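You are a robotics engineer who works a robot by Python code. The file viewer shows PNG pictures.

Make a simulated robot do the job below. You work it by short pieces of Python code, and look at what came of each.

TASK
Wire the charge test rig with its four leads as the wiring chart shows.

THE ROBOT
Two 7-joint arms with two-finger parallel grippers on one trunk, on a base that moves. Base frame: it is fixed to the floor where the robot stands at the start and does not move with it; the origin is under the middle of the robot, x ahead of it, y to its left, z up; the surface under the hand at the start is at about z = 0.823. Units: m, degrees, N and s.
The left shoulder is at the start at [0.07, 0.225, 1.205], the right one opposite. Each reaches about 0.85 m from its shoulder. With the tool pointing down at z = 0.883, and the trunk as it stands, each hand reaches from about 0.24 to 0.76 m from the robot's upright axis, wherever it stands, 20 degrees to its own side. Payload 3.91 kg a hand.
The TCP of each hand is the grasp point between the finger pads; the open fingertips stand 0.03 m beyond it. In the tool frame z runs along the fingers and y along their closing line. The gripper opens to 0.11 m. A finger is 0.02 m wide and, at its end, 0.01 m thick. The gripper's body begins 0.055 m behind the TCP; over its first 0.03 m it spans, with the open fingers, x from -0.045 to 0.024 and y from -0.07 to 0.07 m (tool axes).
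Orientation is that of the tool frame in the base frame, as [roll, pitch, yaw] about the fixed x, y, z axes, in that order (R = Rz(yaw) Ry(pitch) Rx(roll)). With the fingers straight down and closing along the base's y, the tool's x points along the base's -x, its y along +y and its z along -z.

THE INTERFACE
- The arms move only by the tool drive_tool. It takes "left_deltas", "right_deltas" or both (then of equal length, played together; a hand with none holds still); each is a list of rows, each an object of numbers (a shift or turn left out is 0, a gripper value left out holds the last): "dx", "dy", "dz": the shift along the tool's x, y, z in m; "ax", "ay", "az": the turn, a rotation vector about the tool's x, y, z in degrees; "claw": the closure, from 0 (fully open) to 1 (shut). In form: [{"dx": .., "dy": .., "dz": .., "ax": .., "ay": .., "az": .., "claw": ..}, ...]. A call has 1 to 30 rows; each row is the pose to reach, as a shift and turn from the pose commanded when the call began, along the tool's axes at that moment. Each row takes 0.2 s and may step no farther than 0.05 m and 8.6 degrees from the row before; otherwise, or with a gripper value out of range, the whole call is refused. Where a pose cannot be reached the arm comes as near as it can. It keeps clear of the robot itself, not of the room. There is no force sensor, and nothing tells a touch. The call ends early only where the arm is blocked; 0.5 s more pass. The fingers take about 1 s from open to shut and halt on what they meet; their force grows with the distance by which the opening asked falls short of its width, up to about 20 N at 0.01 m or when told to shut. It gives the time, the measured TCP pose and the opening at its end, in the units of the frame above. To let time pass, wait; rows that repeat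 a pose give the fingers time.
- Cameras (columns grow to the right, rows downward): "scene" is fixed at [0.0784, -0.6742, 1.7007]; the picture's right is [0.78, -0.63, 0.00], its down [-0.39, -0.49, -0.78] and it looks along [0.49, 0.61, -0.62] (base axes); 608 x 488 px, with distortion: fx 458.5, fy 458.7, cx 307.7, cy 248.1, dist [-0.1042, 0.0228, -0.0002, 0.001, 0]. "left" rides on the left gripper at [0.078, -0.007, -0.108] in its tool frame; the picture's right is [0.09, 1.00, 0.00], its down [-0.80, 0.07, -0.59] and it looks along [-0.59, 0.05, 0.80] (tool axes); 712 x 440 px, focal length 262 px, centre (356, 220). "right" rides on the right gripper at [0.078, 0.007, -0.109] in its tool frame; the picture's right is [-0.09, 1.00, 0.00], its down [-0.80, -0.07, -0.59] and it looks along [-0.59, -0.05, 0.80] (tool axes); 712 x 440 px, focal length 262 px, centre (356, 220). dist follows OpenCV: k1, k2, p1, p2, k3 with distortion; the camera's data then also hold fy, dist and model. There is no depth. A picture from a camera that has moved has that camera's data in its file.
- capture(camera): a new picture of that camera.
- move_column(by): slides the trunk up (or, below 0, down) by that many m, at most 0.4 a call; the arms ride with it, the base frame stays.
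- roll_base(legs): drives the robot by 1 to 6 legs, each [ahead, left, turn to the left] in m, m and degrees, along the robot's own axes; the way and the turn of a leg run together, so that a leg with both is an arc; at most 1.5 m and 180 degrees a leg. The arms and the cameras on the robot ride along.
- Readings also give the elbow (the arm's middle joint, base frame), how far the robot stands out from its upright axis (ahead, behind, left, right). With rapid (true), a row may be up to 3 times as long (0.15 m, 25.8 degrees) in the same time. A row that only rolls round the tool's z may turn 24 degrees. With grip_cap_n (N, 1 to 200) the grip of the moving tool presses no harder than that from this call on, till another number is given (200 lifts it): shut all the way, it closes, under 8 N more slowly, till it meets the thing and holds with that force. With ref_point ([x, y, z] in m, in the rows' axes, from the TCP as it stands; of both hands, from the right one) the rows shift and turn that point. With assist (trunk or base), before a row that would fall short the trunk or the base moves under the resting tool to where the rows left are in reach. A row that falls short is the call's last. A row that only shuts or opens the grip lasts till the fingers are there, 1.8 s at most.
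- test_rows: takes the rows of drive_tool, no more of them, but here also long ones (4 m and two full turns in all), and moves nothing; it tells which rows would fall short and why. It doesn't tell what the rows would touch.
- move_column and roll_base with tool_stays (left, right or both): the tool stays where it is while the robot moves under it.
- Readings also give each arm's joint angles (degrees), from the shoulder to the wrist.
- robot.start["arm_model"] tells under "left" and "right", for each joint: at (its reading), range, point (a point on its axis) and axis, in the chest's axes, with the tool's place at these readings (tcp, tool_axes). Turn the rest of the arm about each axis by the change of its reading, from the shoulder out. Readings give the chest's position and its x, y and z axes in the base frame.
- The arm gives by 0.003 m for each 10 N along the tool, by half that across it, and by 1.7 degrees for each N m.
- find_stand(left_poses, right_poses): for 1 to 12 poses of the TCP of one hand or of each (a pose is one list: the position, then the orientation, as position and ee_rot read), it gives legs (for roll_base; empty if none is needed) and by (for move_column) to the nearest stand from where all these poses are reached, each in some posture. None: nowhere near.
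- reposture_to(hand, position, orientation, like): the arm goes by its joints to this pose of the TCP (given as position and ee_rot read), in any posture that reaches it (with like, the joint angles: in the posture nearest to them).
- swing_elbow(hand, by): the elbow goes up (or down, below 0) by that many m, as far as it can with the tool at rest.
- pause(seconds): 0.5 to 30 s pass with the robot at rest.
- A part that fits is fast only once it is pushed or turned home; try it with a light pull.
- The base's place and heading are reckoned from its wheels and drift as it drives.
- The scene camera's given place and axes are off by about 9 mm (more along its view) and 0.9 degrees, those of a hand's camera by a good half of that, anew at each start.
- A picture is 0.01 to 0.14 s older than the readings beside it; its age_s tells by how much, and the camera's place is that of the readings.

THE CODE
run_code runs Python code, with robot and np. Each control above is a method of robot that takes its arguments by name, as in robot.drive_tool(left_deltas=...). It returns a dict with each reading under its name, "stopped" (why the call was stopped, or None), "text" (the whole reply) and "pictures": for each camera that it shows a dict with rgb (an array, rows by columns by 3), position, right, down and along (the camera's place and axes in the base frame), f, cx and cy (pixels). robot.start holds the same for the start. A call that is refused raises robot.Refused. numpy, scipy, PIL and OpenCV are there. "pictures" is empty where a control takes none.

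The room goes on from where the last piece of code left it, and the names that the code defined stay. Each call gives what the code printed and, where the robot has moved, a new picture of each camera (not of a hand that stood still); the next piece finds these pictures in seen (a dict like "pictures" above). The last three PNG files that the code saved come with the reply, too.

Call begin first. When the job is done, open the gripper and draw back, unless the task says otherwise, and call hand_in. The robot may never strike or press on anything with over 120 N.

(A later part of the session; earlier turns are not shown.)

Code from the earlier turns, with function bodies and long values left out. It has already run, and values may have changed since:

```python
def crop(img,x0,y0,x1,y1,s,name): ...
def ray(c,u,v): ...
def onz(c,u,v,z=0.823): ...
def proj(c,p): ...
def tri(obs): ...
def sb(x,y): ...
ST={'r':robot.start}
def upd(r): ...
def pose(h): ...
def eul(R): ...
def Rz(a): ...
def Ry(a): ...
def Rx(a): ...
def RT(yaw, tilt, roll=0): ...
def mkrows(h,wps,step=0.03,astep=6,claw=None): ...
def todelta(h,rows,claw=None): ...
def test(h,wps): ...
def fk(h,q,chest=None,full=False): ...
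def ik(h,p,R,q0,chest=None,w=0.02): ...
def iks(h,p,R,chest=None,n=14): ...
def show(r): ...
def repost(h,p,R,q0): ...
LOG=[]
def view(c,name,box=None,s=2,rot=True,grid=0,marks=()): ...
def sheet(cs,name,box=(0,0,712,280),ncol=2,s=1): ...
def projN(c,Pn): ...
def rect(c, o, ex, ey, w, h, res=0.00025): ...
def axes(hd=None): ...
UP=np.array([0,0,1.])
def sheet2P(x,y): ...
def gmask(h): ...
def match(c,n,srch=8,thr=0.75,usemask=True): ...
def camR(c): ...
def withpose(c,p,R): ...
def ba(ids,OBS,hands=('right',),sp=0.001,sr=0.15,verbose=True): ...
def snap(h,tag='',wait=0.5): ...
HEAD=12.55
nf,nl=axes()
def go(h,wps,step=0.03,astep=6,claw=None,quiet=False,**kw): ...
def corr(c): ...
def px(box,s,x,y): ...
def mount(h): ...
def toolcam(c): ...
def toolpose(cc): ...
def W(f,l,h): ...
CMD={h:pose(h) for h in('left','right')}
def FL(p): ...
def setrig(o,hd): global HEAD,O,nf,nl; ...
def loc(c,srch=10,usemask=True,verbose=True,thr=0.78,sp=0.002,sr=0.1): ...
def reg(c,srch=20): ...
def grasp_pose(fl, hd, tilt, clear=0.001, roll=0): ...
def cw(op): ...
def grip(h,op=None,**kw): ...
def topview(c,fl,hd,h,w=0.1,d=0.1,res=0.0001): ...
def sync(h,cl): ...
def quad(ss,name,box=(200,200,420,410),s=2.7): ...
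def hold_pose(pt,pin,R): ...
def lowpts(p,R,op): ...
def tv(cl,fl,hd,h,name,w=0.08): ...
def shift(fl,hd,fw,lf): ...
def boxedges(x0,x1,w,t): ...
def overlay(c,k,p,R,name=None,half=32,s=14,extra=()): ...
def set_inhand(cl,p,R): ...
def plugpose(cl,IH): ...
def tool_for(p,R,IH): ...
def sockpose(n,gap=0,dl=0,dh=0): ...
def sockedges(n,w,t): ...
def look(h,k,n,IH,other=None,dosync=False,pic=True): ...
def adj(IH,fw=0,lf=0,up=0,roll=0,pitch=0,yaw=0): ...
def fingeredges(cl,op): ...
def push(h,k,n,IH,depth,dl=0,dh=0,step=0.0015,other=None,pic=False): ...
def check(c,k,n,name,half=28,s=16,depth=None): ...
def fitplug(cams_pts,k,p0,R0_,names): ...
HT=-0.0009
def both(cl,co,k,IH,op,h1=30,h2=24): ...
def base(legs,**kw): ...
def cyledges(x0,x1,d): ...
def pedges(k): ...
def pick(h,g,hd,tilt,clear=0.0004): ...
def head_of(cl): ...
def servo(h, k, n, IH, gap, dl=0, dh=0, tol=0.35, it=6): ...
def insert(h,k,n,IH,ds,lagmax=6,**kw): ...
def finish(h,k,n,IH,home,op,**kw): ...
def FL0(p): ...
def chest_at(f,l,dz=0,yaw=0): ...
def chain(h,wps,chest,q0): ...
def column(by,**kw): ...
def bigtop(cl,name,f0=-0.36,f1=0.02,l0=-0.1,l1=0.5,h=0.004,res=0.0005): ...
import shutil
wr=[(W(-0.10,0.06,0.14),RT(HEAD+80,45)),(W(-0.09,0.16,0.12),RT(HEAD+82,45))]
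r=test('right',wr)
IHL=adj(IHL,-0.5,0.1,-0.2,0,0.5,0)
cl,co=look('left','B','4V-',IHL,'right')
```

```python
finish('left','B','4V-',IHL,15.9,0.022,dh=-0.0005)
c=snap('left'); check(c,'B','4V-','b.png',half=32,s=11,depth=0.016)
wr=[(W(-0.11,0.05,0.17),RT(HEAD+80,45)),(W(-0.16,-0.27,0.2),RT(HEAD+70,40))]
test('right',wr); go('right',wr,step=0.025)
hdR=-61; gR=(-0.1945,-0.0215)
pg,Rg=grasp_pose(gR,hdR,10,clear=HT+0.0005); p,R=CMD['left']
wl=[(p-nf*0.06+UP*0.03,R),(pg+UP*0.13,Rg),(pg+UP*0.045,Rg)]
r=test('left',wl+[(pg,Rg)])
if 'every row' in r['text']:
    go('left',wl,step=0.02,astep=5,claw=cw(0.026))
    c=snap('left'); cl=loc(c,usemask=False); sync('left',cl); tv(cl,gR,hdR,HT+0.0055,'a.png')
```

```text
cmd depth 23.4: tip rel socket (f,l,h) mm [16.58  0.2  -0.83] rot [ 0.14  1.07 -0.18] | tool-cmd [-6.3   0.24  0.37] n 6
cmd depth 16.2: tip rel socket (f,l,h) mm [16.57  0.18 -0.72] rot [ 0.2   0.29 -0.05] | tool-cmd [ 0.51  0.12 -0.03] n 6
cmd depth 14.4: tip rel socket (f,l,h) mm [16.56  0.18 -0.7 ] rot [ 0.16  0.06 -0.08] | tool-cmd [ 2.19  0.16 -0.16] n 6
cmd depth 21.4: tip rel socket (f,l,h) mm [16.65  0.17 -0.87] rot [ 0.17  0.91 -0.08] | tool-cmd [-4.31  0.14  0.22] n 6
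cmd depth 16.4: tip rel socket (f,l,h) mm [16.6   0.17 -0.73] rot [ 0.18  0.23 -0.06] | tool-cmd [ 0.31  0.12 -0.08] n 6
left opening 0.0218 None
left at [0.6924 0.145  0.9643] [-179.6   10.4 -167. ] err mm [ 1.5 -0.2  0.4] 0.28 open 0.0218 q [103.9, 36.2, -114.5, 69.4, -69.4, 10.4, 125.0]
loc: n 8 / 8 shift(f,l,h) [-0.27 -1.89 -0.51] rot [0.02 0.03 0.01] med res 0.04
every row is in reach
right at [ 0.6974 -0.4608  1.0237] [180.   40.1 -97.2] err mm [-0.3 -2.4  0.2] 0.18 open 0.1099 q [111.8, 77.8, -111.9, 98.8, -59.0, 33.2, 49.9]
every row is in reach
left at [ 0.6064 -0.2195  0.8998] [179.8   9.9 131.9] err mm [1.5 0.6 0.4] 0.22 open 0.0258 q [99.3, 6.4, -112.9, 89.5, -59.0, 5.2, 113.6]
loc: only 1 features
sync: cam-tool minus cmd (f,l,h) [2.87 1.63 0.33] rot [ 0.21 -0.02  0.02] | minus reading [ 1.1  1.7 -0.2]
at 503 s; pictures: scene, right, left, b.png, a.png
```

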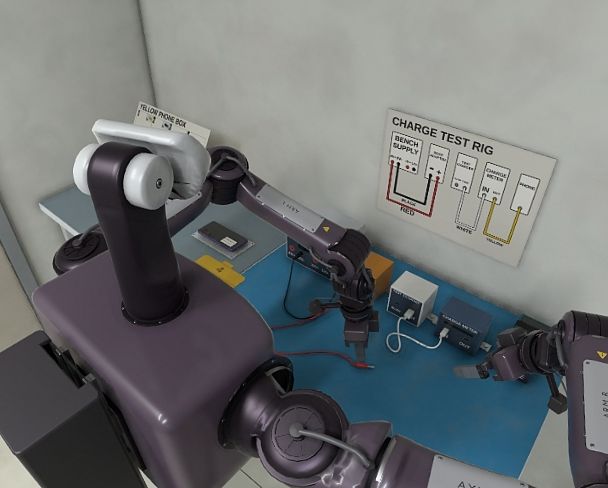

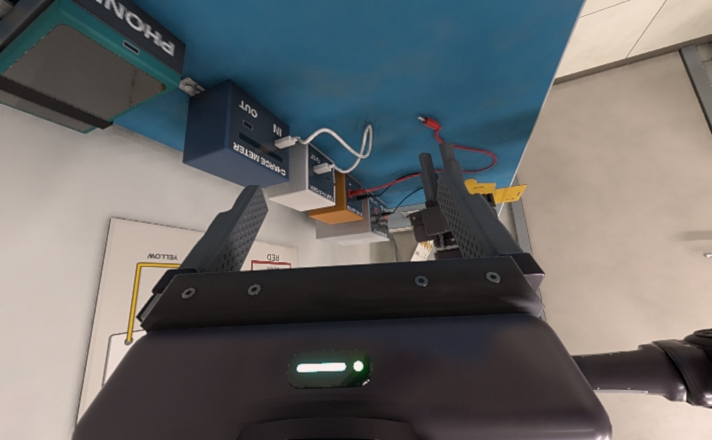

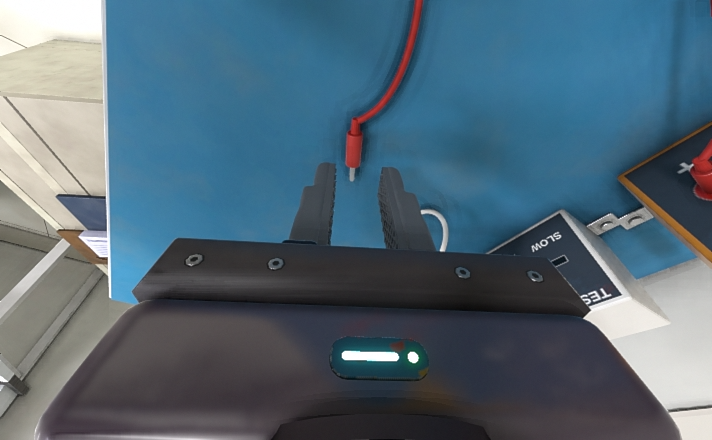

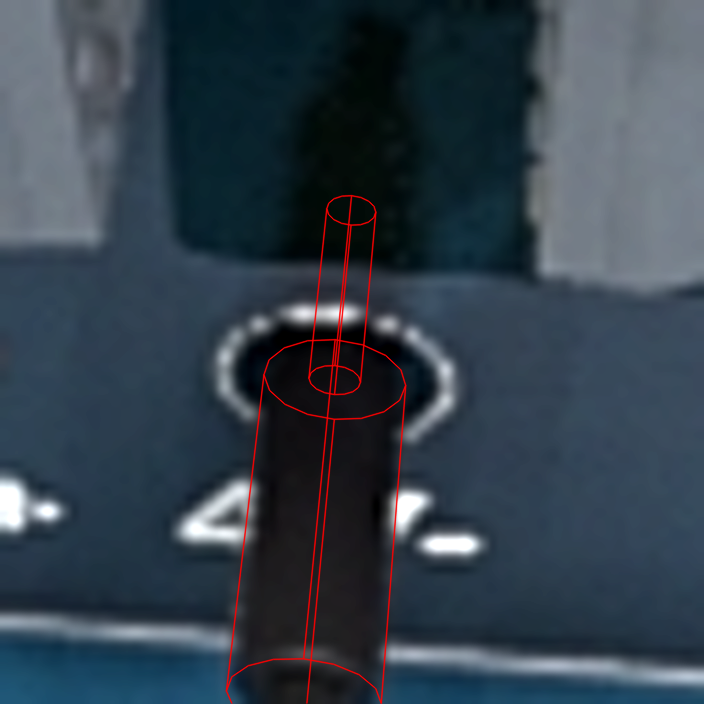

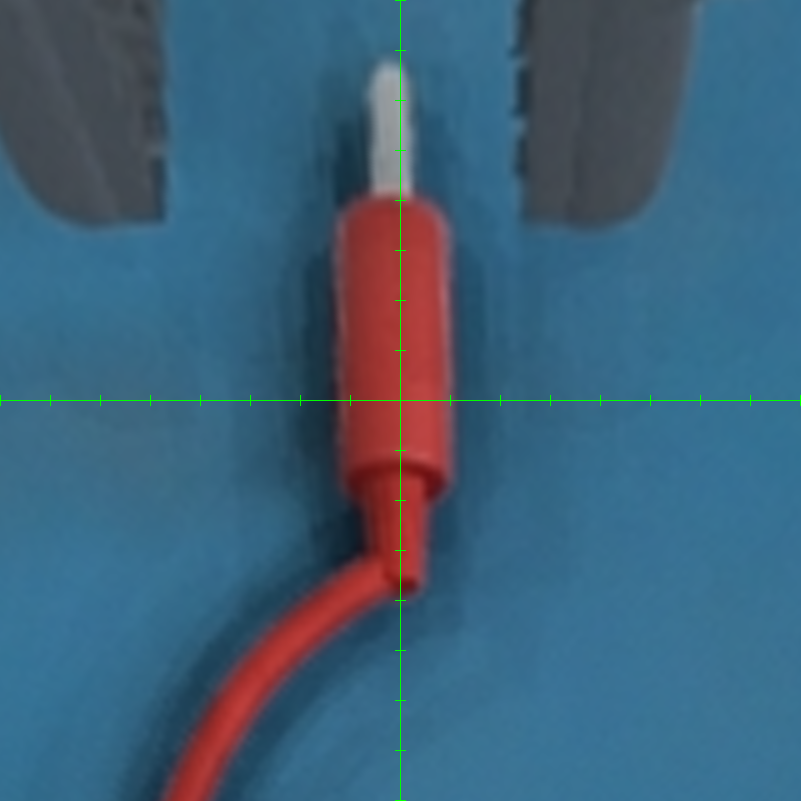

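```python
gR=shift(gR,hdR,0.0015,0.0006); hdR+=1.0
pg,Rg,clg=pick('left',gR,hdR,10)
t=shift(gR,hdR,0.0315,0); IHL=set_inhand(clg,W(t[0],t[1],HT+0.0055),Rz(head_of(clg))); IHL[0][1]=-0.00055; print(IHL)
overlay(clg,'B',*plugpose(clg,IHL),name='c.png',half=46,s=10)
wl=[(pg+UP*0.05,Rg),(W(-0.21,0.08,0.2),RT(HEAD-45,12)),(W(-0.19,0.2,0.22),RT(HEAD-25,12))]
r=test('left',wl+[tool_for(*sockpose('4V+',0.06,0,0.05),IHL),tool_for(*sockpose('4V+',-0.025),IHL)])
go('left',wl,step=0.01,astep=3)
view(snap('right'),'a.png',(330,100,560,260),5)
```

```text
left at [ 0.6074 -0.2219  0.864 ] [179.9  10.  133. ] err mm [ 1.1 -1.  -2.3] 0.12 open 0.0258 q [95.6, 4.7, -115.5, 86.9, -55.8, 2.6, 113.7]
loc: only 0 features
left at [ 0.6057 -0.2214  0.8537] [179.8  10.  133. ] err mm [-0.6 -0.5 -0.6] 0.21 open 0.0253 q [94.4, 4.5, -116.1, 86.3, -55.1, 1.7, 113.1]
left opening 0.0095 None
loc: only 0 features
tool [-0.1982 -0.0177  0.0315] wanted [-0.1959 -0.018   0.0308]
(array([-0.033 , -0.0006,  0.033 ]), array([[-0.9851, -0.    , -0.1721],
       [ 0.    ,  1.    , -0.0001],
       [ 0.1721, -0.0001, -0.9851]]))
every row is in reach
left at [ 0.5631 -0.0082  1.0412] [180.   12.  167.8] err mm [-0.1 -1.1 -2.3] 0.15 open 0.0094 q [120.6, 45.2, -110.9, 115.1, -73.3, 11.3, 134.9]
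at 516 s; pictures: scene, left, c.png, a.png
```

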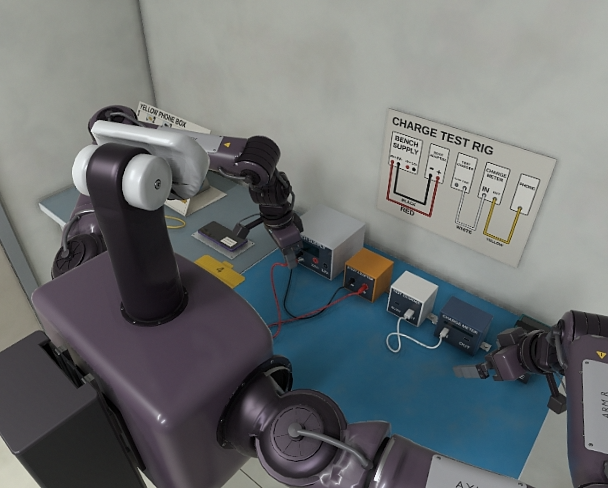

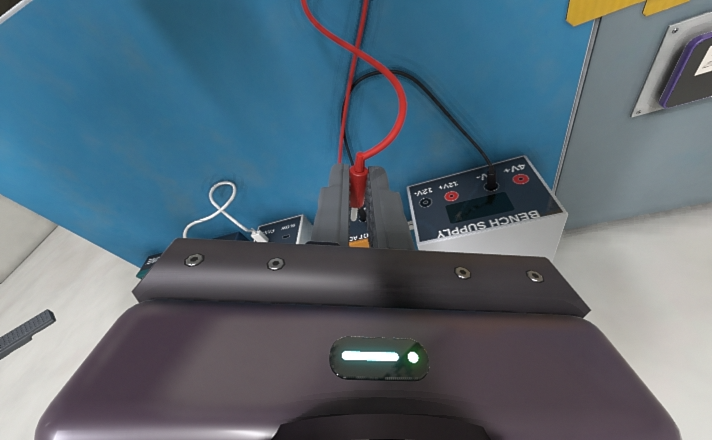

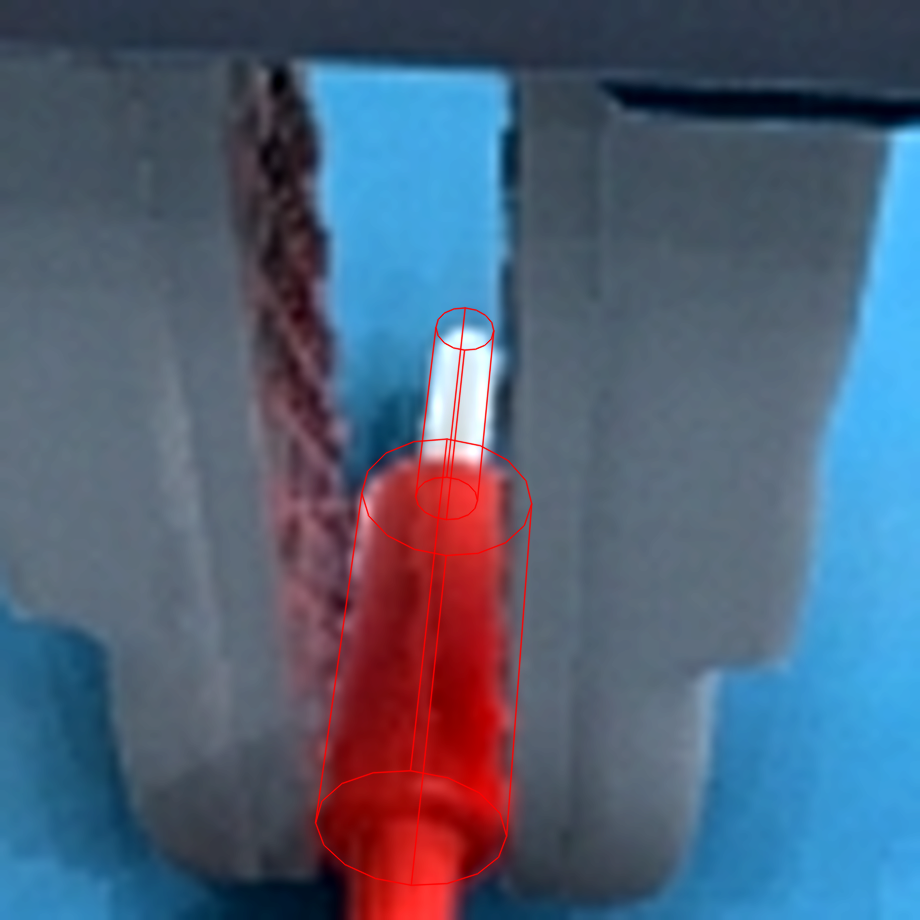

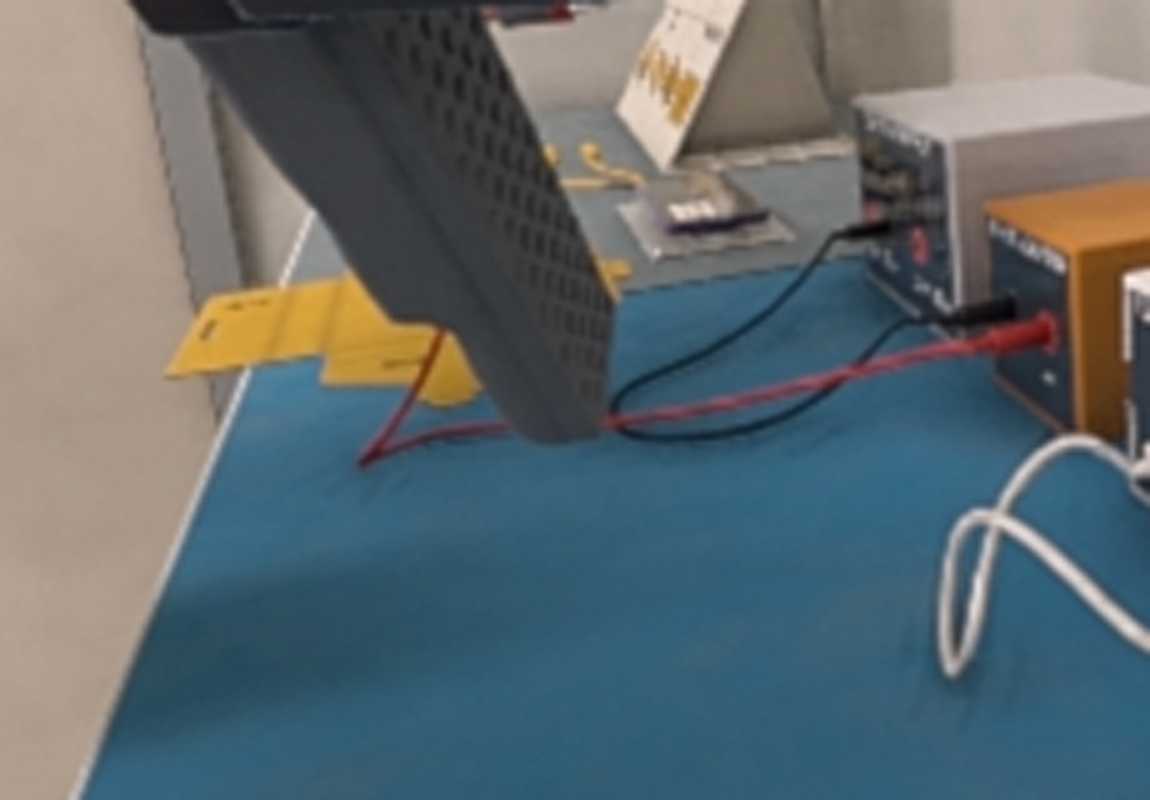

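```python
IHL=adj(IHL,-1.0,-0.1,0)
wl=[(W(-0.17,0.33,0.21),RT(HEAD-10,12)),tool_for(*sockpose('4V+',0.07,0.015,0.07),IHL),tool_for(*sockpose('4V+',0.04,0.012,0.012),IHL)]
go('left',wl,step=0.008,astep=3)
wr=[(W(-0.14,-0.05,0.2),RT(HEAD+76,42)),(W(-0.10,0.10,0.15),RT(HEAD+80,45))]
r=test('right',wr)
if 'every row' in r['text']: go('right',wr,step=0.02)
c=snap('right'); view(c,'a.png',(250,0,650,260),3)
```

```text
left at [0.6361 0.1809 0.9039] [-179.6   10.  -167.3] err mm [ 0.9 -0.9 -2. ] 0.51 open 0.0094 q [104.9, 46.2, -124.4, 80.8, -59.5, 8.3, 125.8]
every row is in reach
right at [ 0.6741 -0.0834  0.975 ] [179.9  45.1 -87.1] err mm [0.8 1.  1.5] 0.12 open 0.1099 q [93.1, 27.1, -104.7, 86.4, -32.9, 17.2, 77.3]
at 530 s; pictures: scene, right, left, a.png
```

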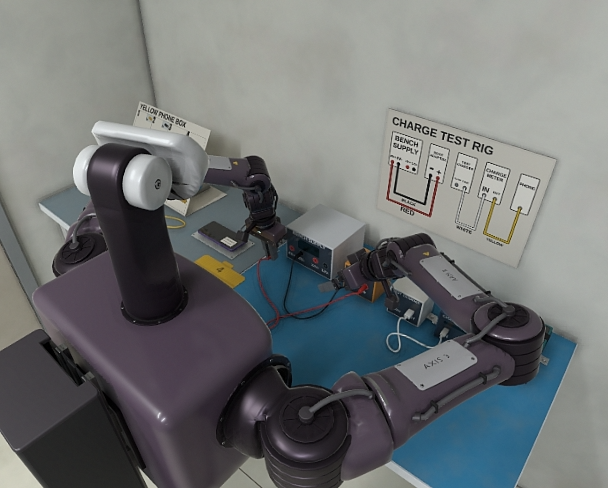

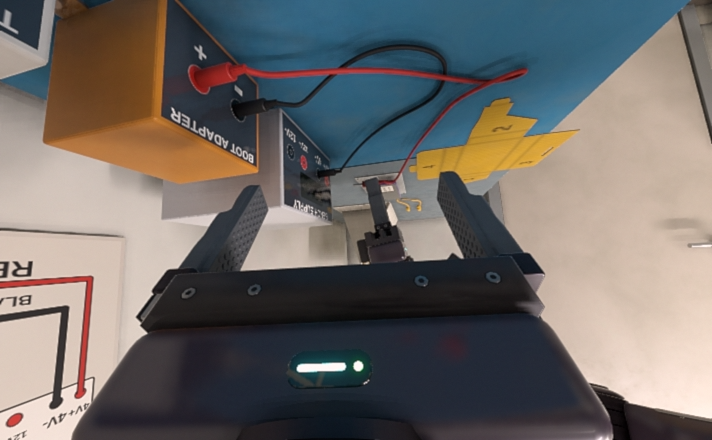

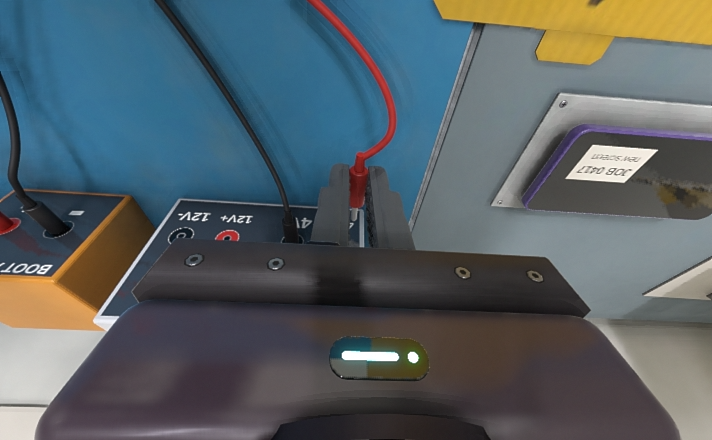

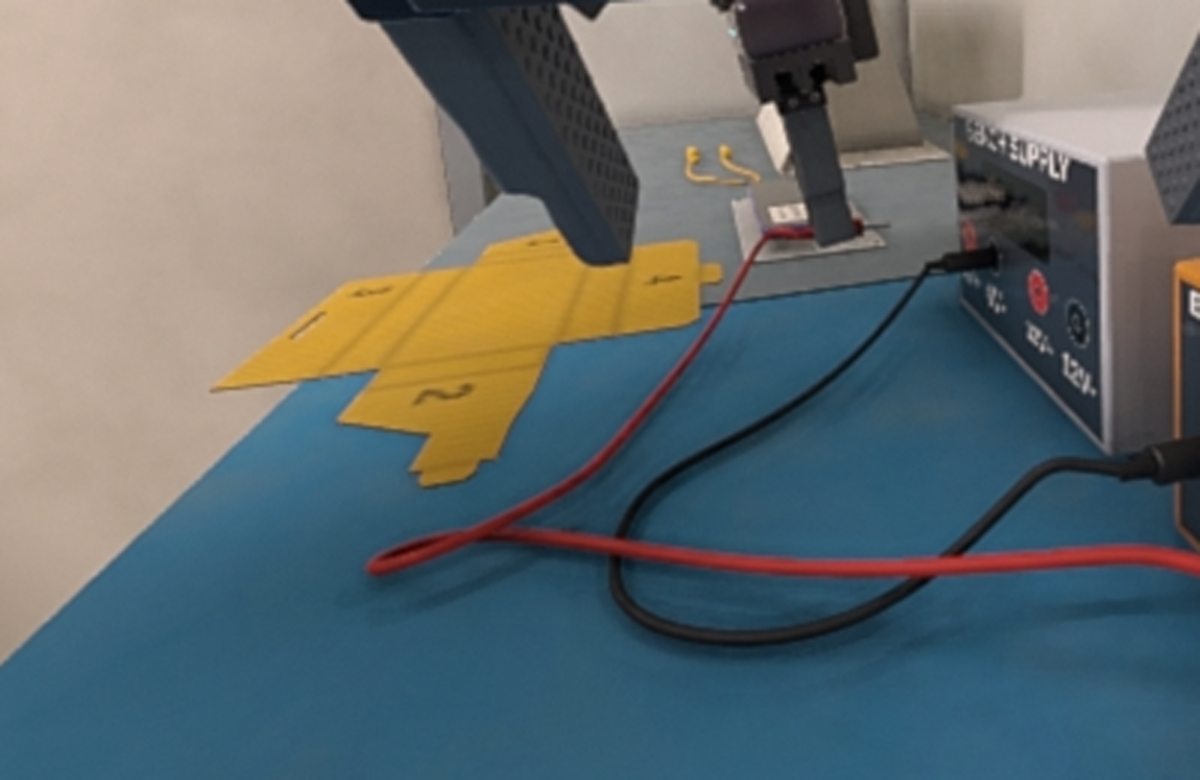

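```python
wr=[(W(-0.09,0.20,0.125),RT(HEAD+82,45))]
r=test('right',wr)
if 'every row' in r['text']: go('right',wr,step=0.015)
cl,_=look('left','B','4V+',IHL,dosync=True,pic=False)
go('left',[tool_for(*sockpose('4V+',0.025,0.008,0.006),IHL)],step=0.008)
cl,co=look('left','B','4V+',IHL,'right'); both(cl,co,'B',IHL,0.0097,h1=44,h2=26)
```

```text
every row is in reach
right at [0.6616 0.0138 0.9473] [179.8  45.1 -84.9] err mm [ 1.  -1.5 -1.2] 0.34 open 0.1099 q [88.2, 8.6, -103.8, 68.9, -32.3, 17.4, 76.6]
tip rel socket (f,l,h) mm [-39.92  11.22   9.15] rot [-0.46  0.03 -0.33] | tool-cmd [ 0.1  -0.35 -2.83] n 3
left at [0.6499 0.1811 0.9003] [ 179.8   10.  -166.9] err mm [-0.8 -0.2  0.4] 0.29 open 0.0099 q [102.9, 43.4, -123.3, 77.0, -59.7, 8.3, 125.8]
loc: n 5 / 5 shift(f,l,h) [ 0.36 -0.78 -0.68] rot [0.04 0.02 0.03] med res 0.03
tip rel socket (f,l,h) mm [-25.95   7.79   5.96] rot [ 0.22 -0.01  0.18] | tool-cmd [-0.96 -0.42 -0.05] n 5
loc: n 6 / 6 shift(f,l,h) [-0.82 -1.76 -0.68] rot [ 0.07 -0.02  0.04] med res 0.07
at 534 s; pictures: scene, right, left, a.png, b.png
```

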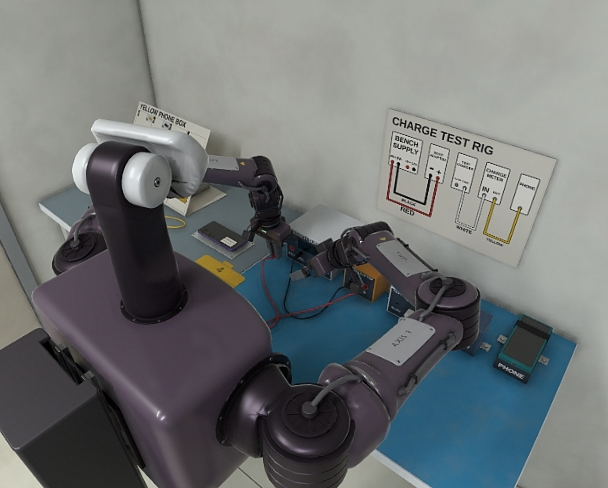

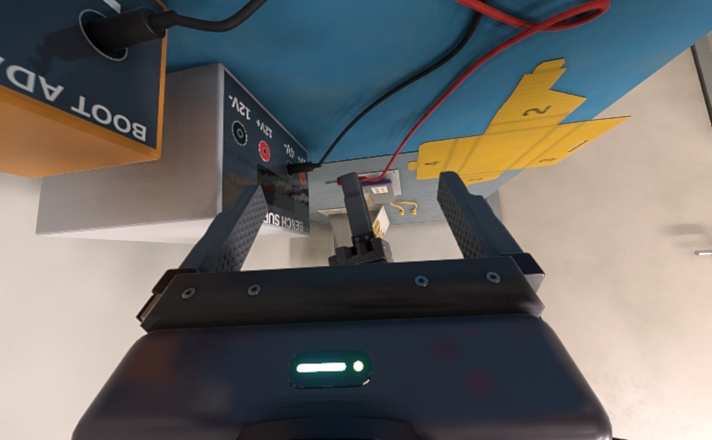

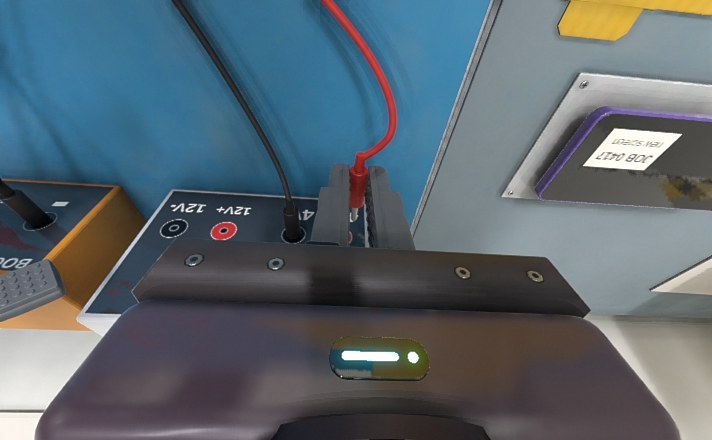

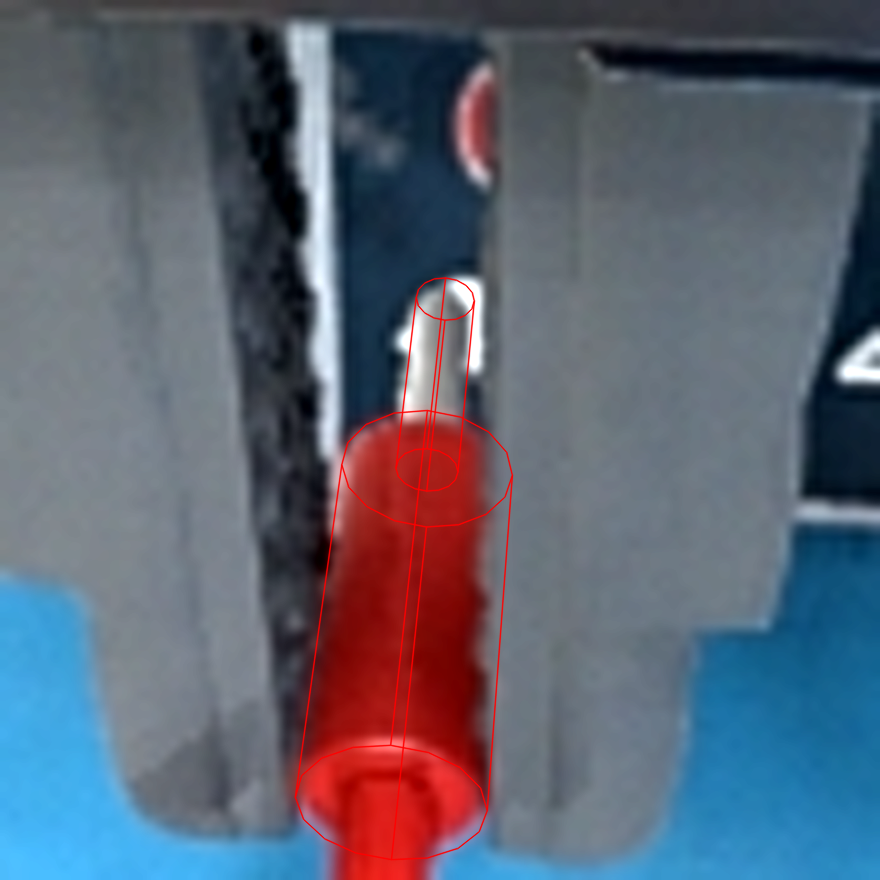

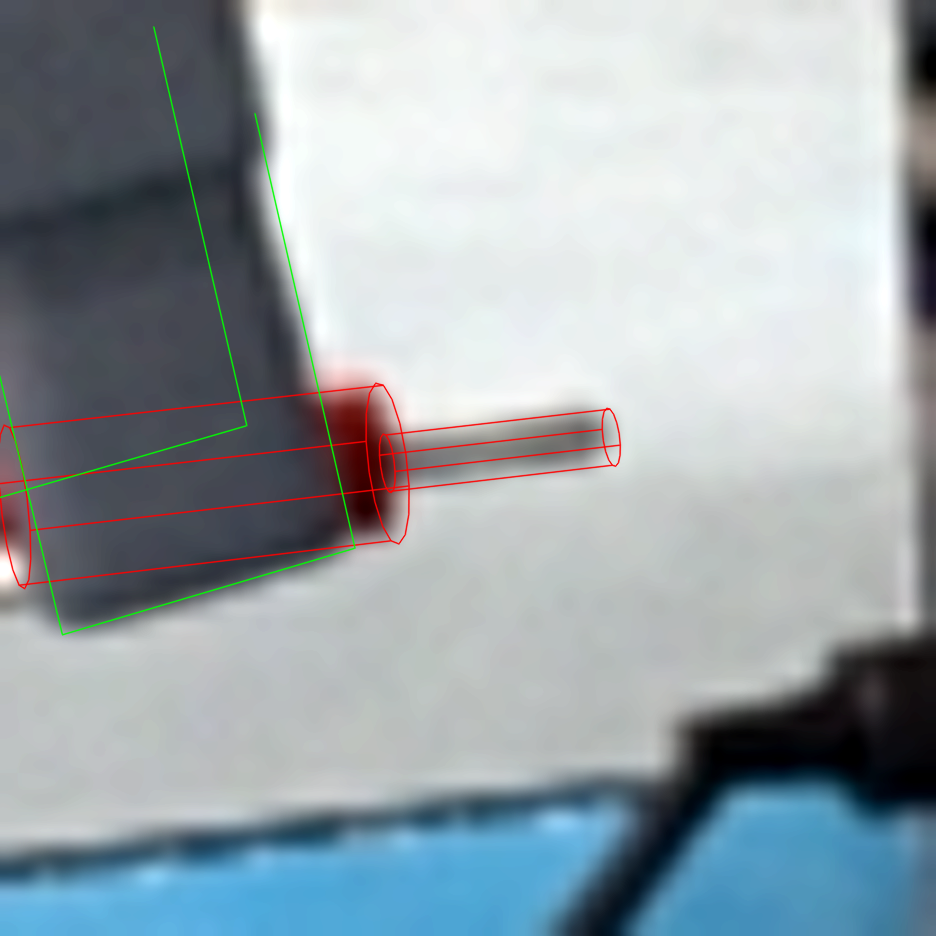

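```python
IHL=adj(IHL,-0.3,0.15,0.1)
CMD['left']=toolpose(cl)
go('left',[tool_for(*sockpose('4V+',0.012,0.002,0.001),IHL),tool_for(*sockpose('4V+',0.005),IHL)],step=0.005)
cl=servo('left','B','4V+',IHL,0.002,tol=0.45)
cl,co=look('left','B','4V+',IHL); shutil.copy('a.png','c.png')
cl=insert('left','B','4V+',IHL,[1.5,3.5,6,9,12,15,18,20,22],lagmax=6.8)
cl,co=look('left','B','4V+',IHL,'right')
```

```text
left at [0.6736 0.1776 0.8955] [ 179.8   10.  -166.9] err mm [ 1.3 -0.3  1.7] 0.29 open 0.0099 q [100.5, 38.7, -122.6, 70.1, -59.3, 10.4, 124.8]
tip rel socket (f,l,h) mm [-5.1  -0.64  1.24] rot [ 0.21 -0.06  0.23] | tool-cmd [-0.13 -0.89  1.2 ] n 5
tip rel socket (f,l,h) mm [-2.65 -0.51 -0.11] rot [ 0.17 -0.04 -0.28] | tool-cmd [-0.66 -0.41 -0.13] n 5
tip rel socket (f,l,h) mm [-2.67 -0.52 -0.06] rot [ 0.17 -0.03 -0.28] | tool-cmd [-0.68 -0.43 -0.08] n 5
tip rel socket (f,l,h) mm [-2.68 -0.41 -0.54] rot [-0.43  0.21  0.04] | tool-cmd [-0.58 -0.23 -0.4 ] n 5
tip rel socket (f,l,h) mm [-1.99 -0.22  0.43] rot [-0.19 -0.16  0.03] | tool-cmd [-0.06 -0.15  0.32] n 5
loc: n 5 / 5 shift(f,l,h) [-1.1  -1.65 -0.4 ] rot [0.04 0.02 0.02] med res 0.04
tip rel socket (f,l,h) mm [-2.01 -0.16  0.41] rot [-0.19 -0.15  0.03] | tool-cmd [-0.06 -0.02  0.15] n 5
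cmd depth 1.5: tip rel socket (f,l,h) mm [1.44 0.65 0.39] rot [-0.18 -0.08  0.01] | tool-cmd [-0.1   0.73  0.34] n 5
cmd depth 3.5: tip rel socket (f,l,h) mm [ 3.39  0.25 -0.02] rot [-0.18  0.01  0.03] | tool-cmd [-0.11  0.31 -0.02] n 5
cmd depth 6.0: tip rel socket (f,l,h) mm [ 4.81  0.17 -0.22] rot [-0.18  0.16 -0.02] | tool-cmd [-1.11  0.27 -0.12] n 5
cmd depth 9.0: tip rel socket (f,l,h) mm [ 7.98  0.26 -0.14] rot [-0.22  0.01  0.01] | tool-cmd [-1.02  0.35 -0.14] n 5
cmd depth 12.0: tip rel socket (f,l,h) mm [ 9.72  0.2  -0.24] rot [-0.28  0.37 -0.12] | tool-cmd [-2.11  0.4  -0.  ] n 5
cmd depth 15.0: tip rel socket (f,l,h) mm [10.95  0.25 -0.15] rot [-0.03  0.59 -0.18] | tool-cmd [-3.77  0.38  0.22] n 5
cmd depth 18.0: tip rel socket (f,l,h) mm [15.02  0.23 -0.15] rot [-0.01  0.52 -0.13] | tool-cmd [-2.73  0.32  0.18] n 4
cmd depth 20.0: tip rel socket (f,l,h) mm [15.75  0.23 -0.15] rot [-0.03  0.6  -0.1 ] | tool-cmd [-3.96  0.31  0.24] n 4
cmd depth 22.0: tip rel socket (f,l,h) mm [16.13  0.08 -0.43] rot [-0.08  0.84 -0.18] | tool-cmd [-5.47  0.23  0.11] n 4
loc: n 4 / 4 shift(f,l,h) [-0.3  -1.34 -1.14] rot [0.   0.01 0.06] med res 0.05
tip rel socket (f,l,h) mm [16.12  0.09 -0.41] rot [-0.07  0.85 -0.18] | tool-cmd [-5.48  0.23  0.14] n 4
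loc: n 6 / 6 shift(f,l,h) [-1.02 -1.41 -0.27] rot [ 0.05 -0.03  0.03] med res 0.08
at 553 s; pictures: scene, left, c.png, a.png, b.png
```

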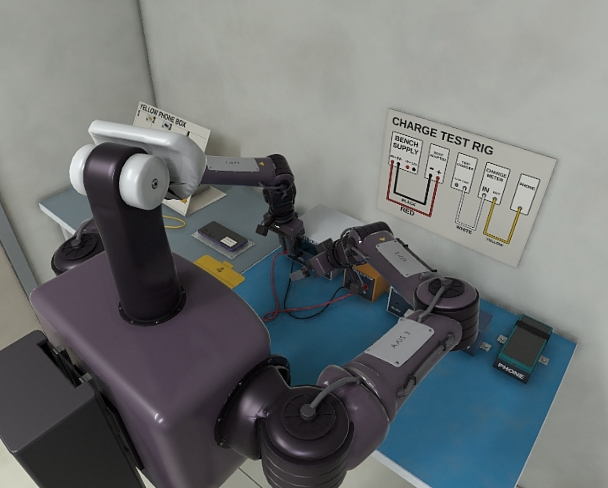

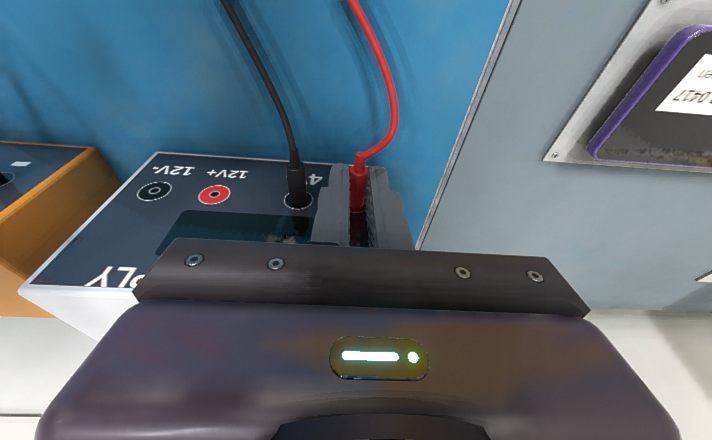

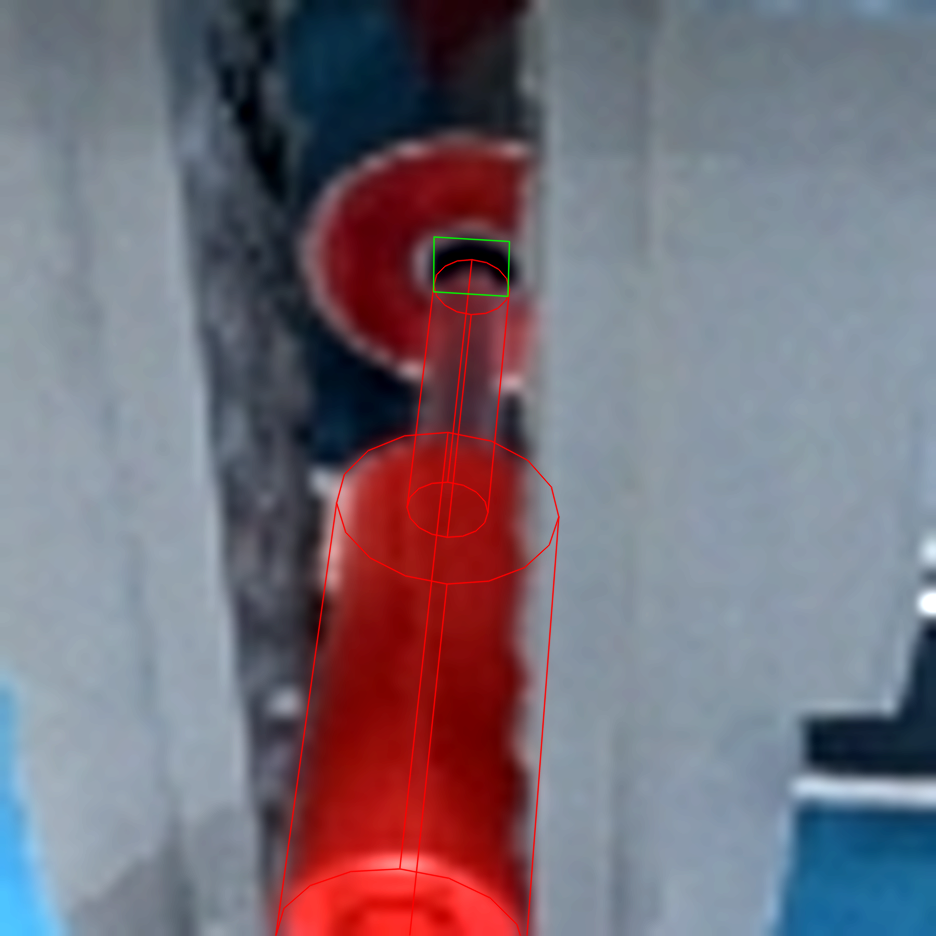

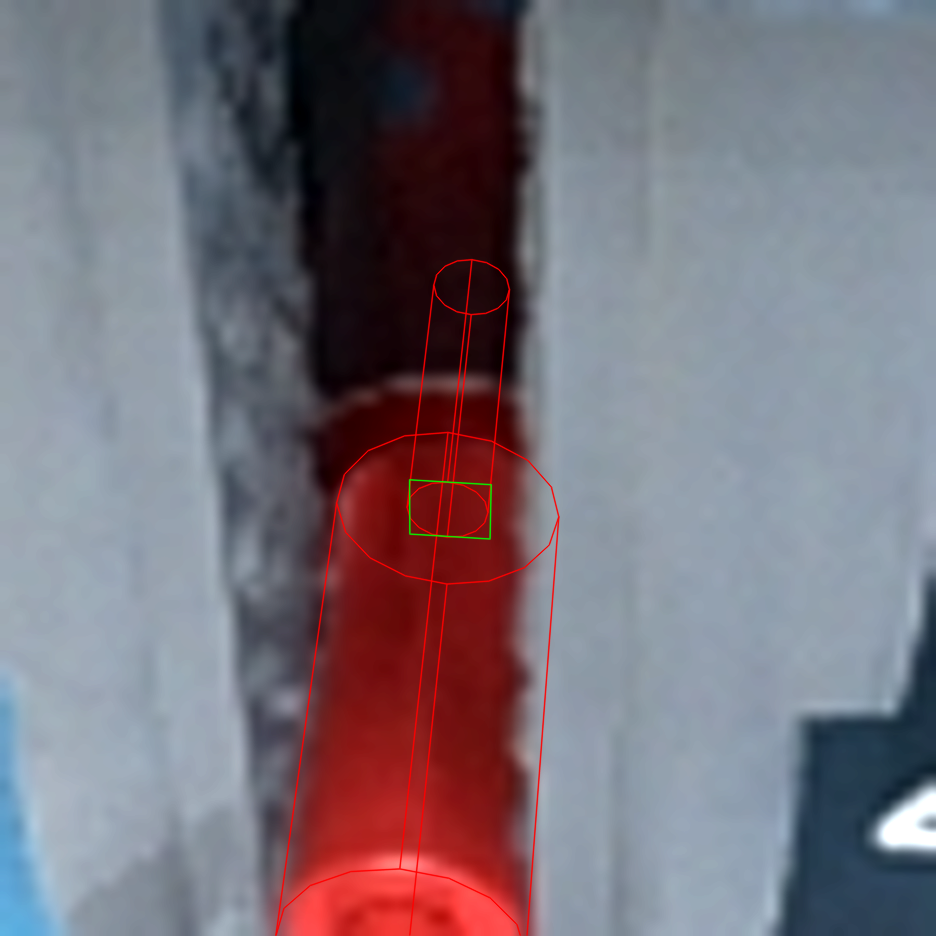

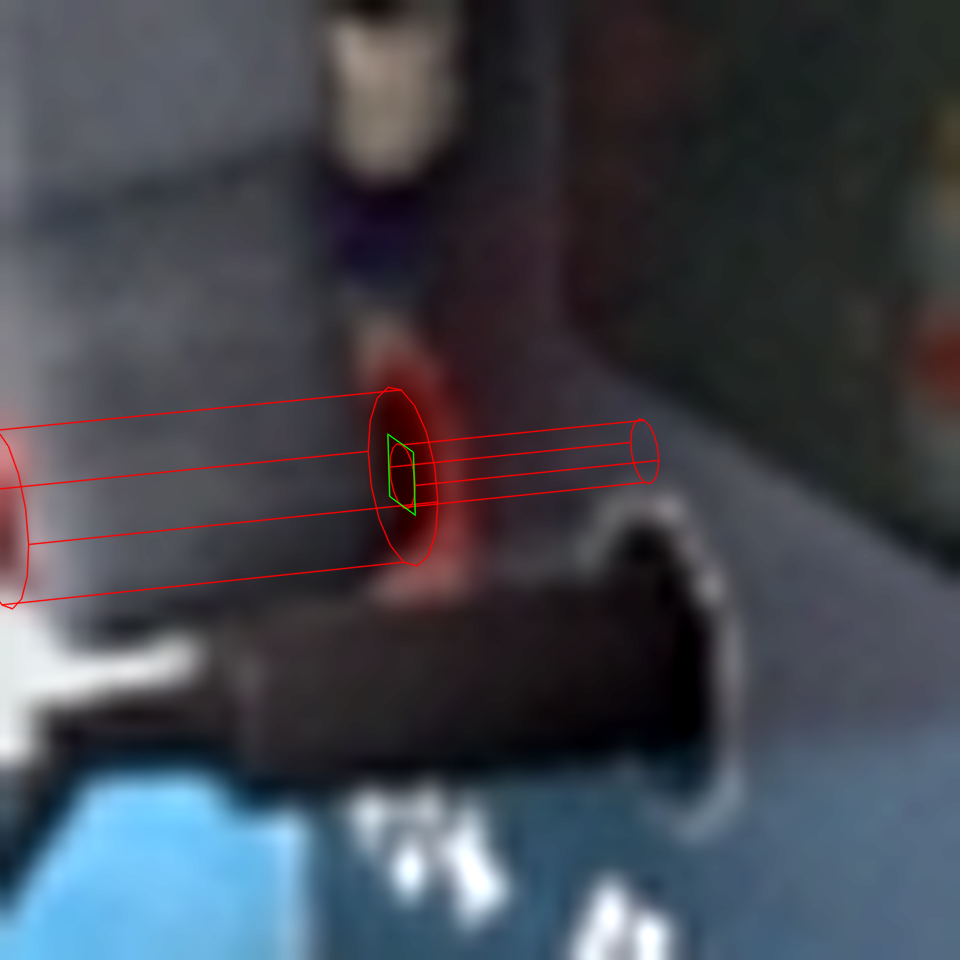

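```python
finish('left','B','4V+',IHL,16.1,0.021,dh=-0.0002)
c=snap('left'); check(c,'B','4V+','b.png',half=32,s=11,depth=0.016)
go('right',[(W(-0.12,0.10,0.18),RT(HEAD+80,42)),(W(-0.2,-0.08,0.26),RT(HEAD+60,25))],step=0.025)
p,R=CMD['left']
wl=[(p-nf*0.05+UP*0.06,R),(W(-0.2,0.33,0.27),RT(HEAD-30,30))]
test('left',wl); go('left',wl,step=0.025)
c=snap('right'); cl=loc(c); view(c,'a.png',(100,0,650,270),2.2)
# far end of the grey bench, from an earlier picture
for q in LOG:
    if q.get('hand')=='right' and abs(FL(q['tp'])[1]-0.42)<0.03 and q['tp'][2]>1.25: cc=corr(q)
print(FL(onz(cc,474.5,144.5)),FL(onz(cc,393,171)))
```

```text
cmd depth 23.6: tip rel socket (f,l,h) mm [15.91  0.16 -0.42] rot [-0.05  1.07 -0.08] | tool-cmd [-7.18  0.23  0.46] n 4
cmd depth 16.400000000000002: tip rel socket (f,l,h) mm [15.7   0.25 -0.2 ] rot [-0.07  0.2  -0.02] | tool-cmd [-0.61  0.3   0.13] n 4
cmd depth 14.600000000000001: tip rel socket (f,l,h) mm [15.86  0.16 -0.16] rot [ 0.06  0.02 -0.06] | tool-cmd [1.27 0.17 0.05] n 4
cmd depth 21.6: tip rel socket (f,l,h) mm [16.09  0.07 -0.47] rot [-0.01  0.97 -0.07] | tool-cmd [-5.05  0.12  0.36] n 4
cmd depth 16.6: tip rel socket (f,l,h) mm [16.02  0.1  -0.38] rot [-0.11  0.34 -0.16] | tool-cmd [-0.42  0.25  0.04] n 4
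left opening 0.0206 None
left at [0.6862 0.183  0.9638] [-180.     9.9 -167.2] err mm [2.6 2.5 0.2] 0.15 open 0.0206 q [108.5, 37.3, -122.1, 67.9, -67.1, 15.8, 122.2]
loc: n 6 / 6 shift(f,l,h) [-0.57 -1.55 -1.14] rot [ 0.08  0.04 -0.07] med res 0.05
right at [ 0.6161 -0.2832  1.0832] [ 179.9   25.1 -107. ] err mm [-0.1 -1.  -0.3] 0.16 open 0.1099 q [119.7, 54.5, -102.6, 119.1, -65.8, 17.5, 100.7]
every row is in reach
left at [0.5261 0.1186 1.0943] [-179.9   30.   162.7] err mm [1.8 1.3 0.8] 0.32 open 0.0206 q [133.8, 80.9, -112.3, 123.2, -74.2, 9.9, 106.1]
loc: n 12 / 12 shift(f,l,h) [-2.32 -0.58  0.68] rot [ 0.09  0.06 -0.04] med res 0.07
[-0.3428  1.2691 -0.0005] [-0.0102  1.2708 -0.0005]
at 571 s; pictures: scene, right, left, b.png, a.png
```

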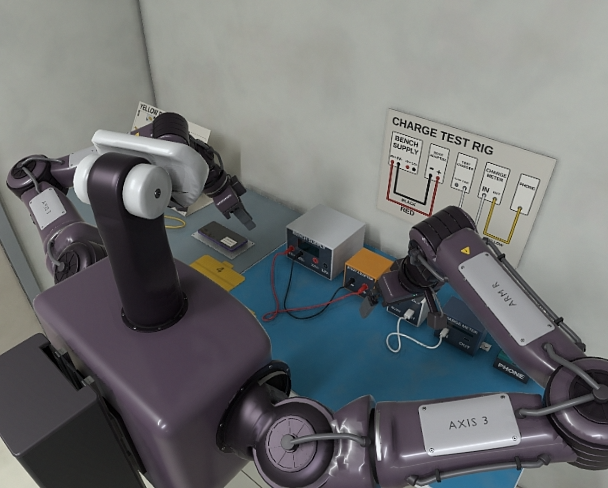

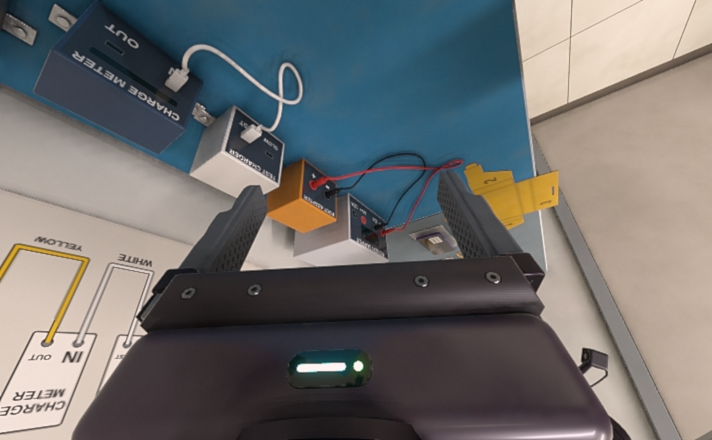

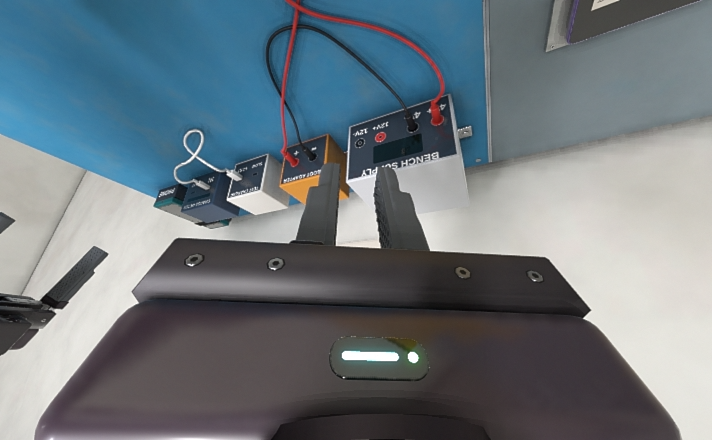

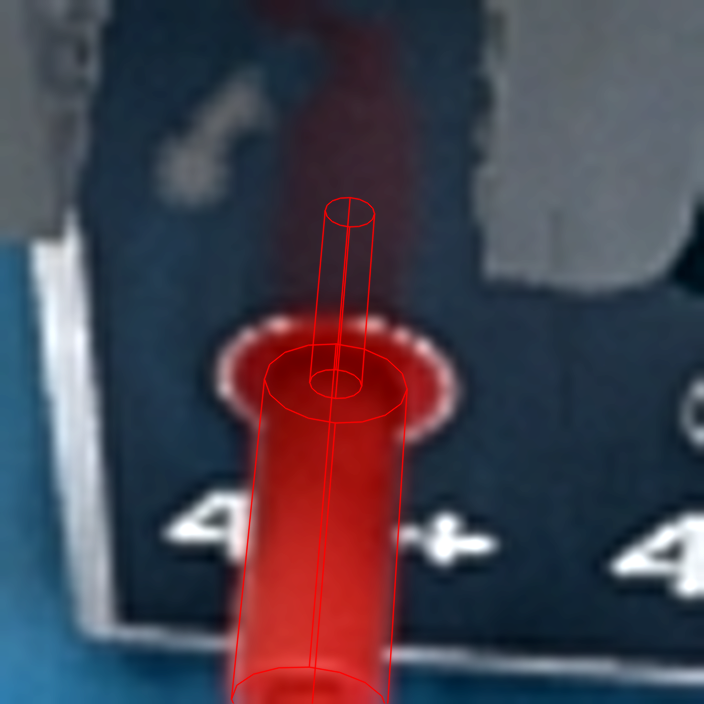

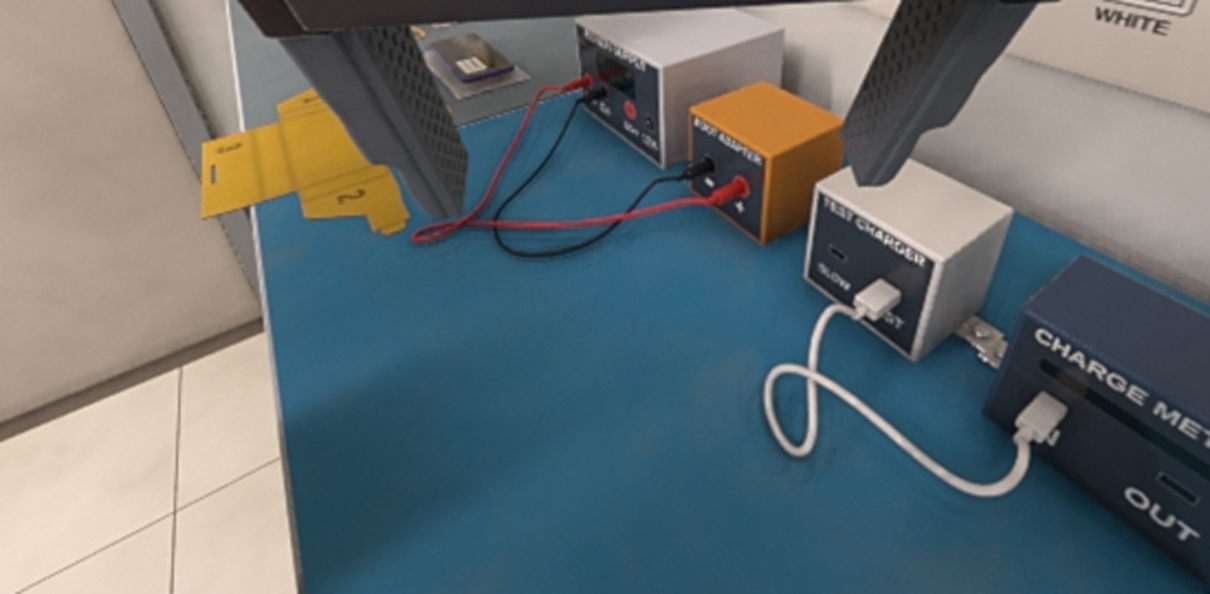

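```python
column(0.1); base([[-0.08,0.0,0]])
bx=FL(ST['r']['robot x, y, heading'][:2]+[0]); print(bx,FL(pose('left')[0]))
pt=W(bx[0]+0.40,bx[1]+0.27,0.42); Rt=RT(HEAD,75)
q,e,ea,m=ik('left',pt,Rt,np.array([10,5,0,120,0,-45,0.]),w=0.005); print(np.round(q),e,m,FL(fk('left',q,full=True)[2][3]))
out=iks('left',pt,Rt,n=10)
```

```text
stopped None [0.1393, -0.2612, 1.3113] [-0.805, 0.135]
stopped None [0.0554, -0.2793, 12.6] base f,l [-0.7458  0.0486]
[-0.7458  0.0486 -0.8235] [-0.2809  0.3313  0.372 ]
[  2.  31.  42. 144. -84. -30.  91.] 0.05986270794192723 1.4210854715202004e-14 [-0.6491  0.4377  0.2407]
at 575 s; pictures: scene, right, left
```

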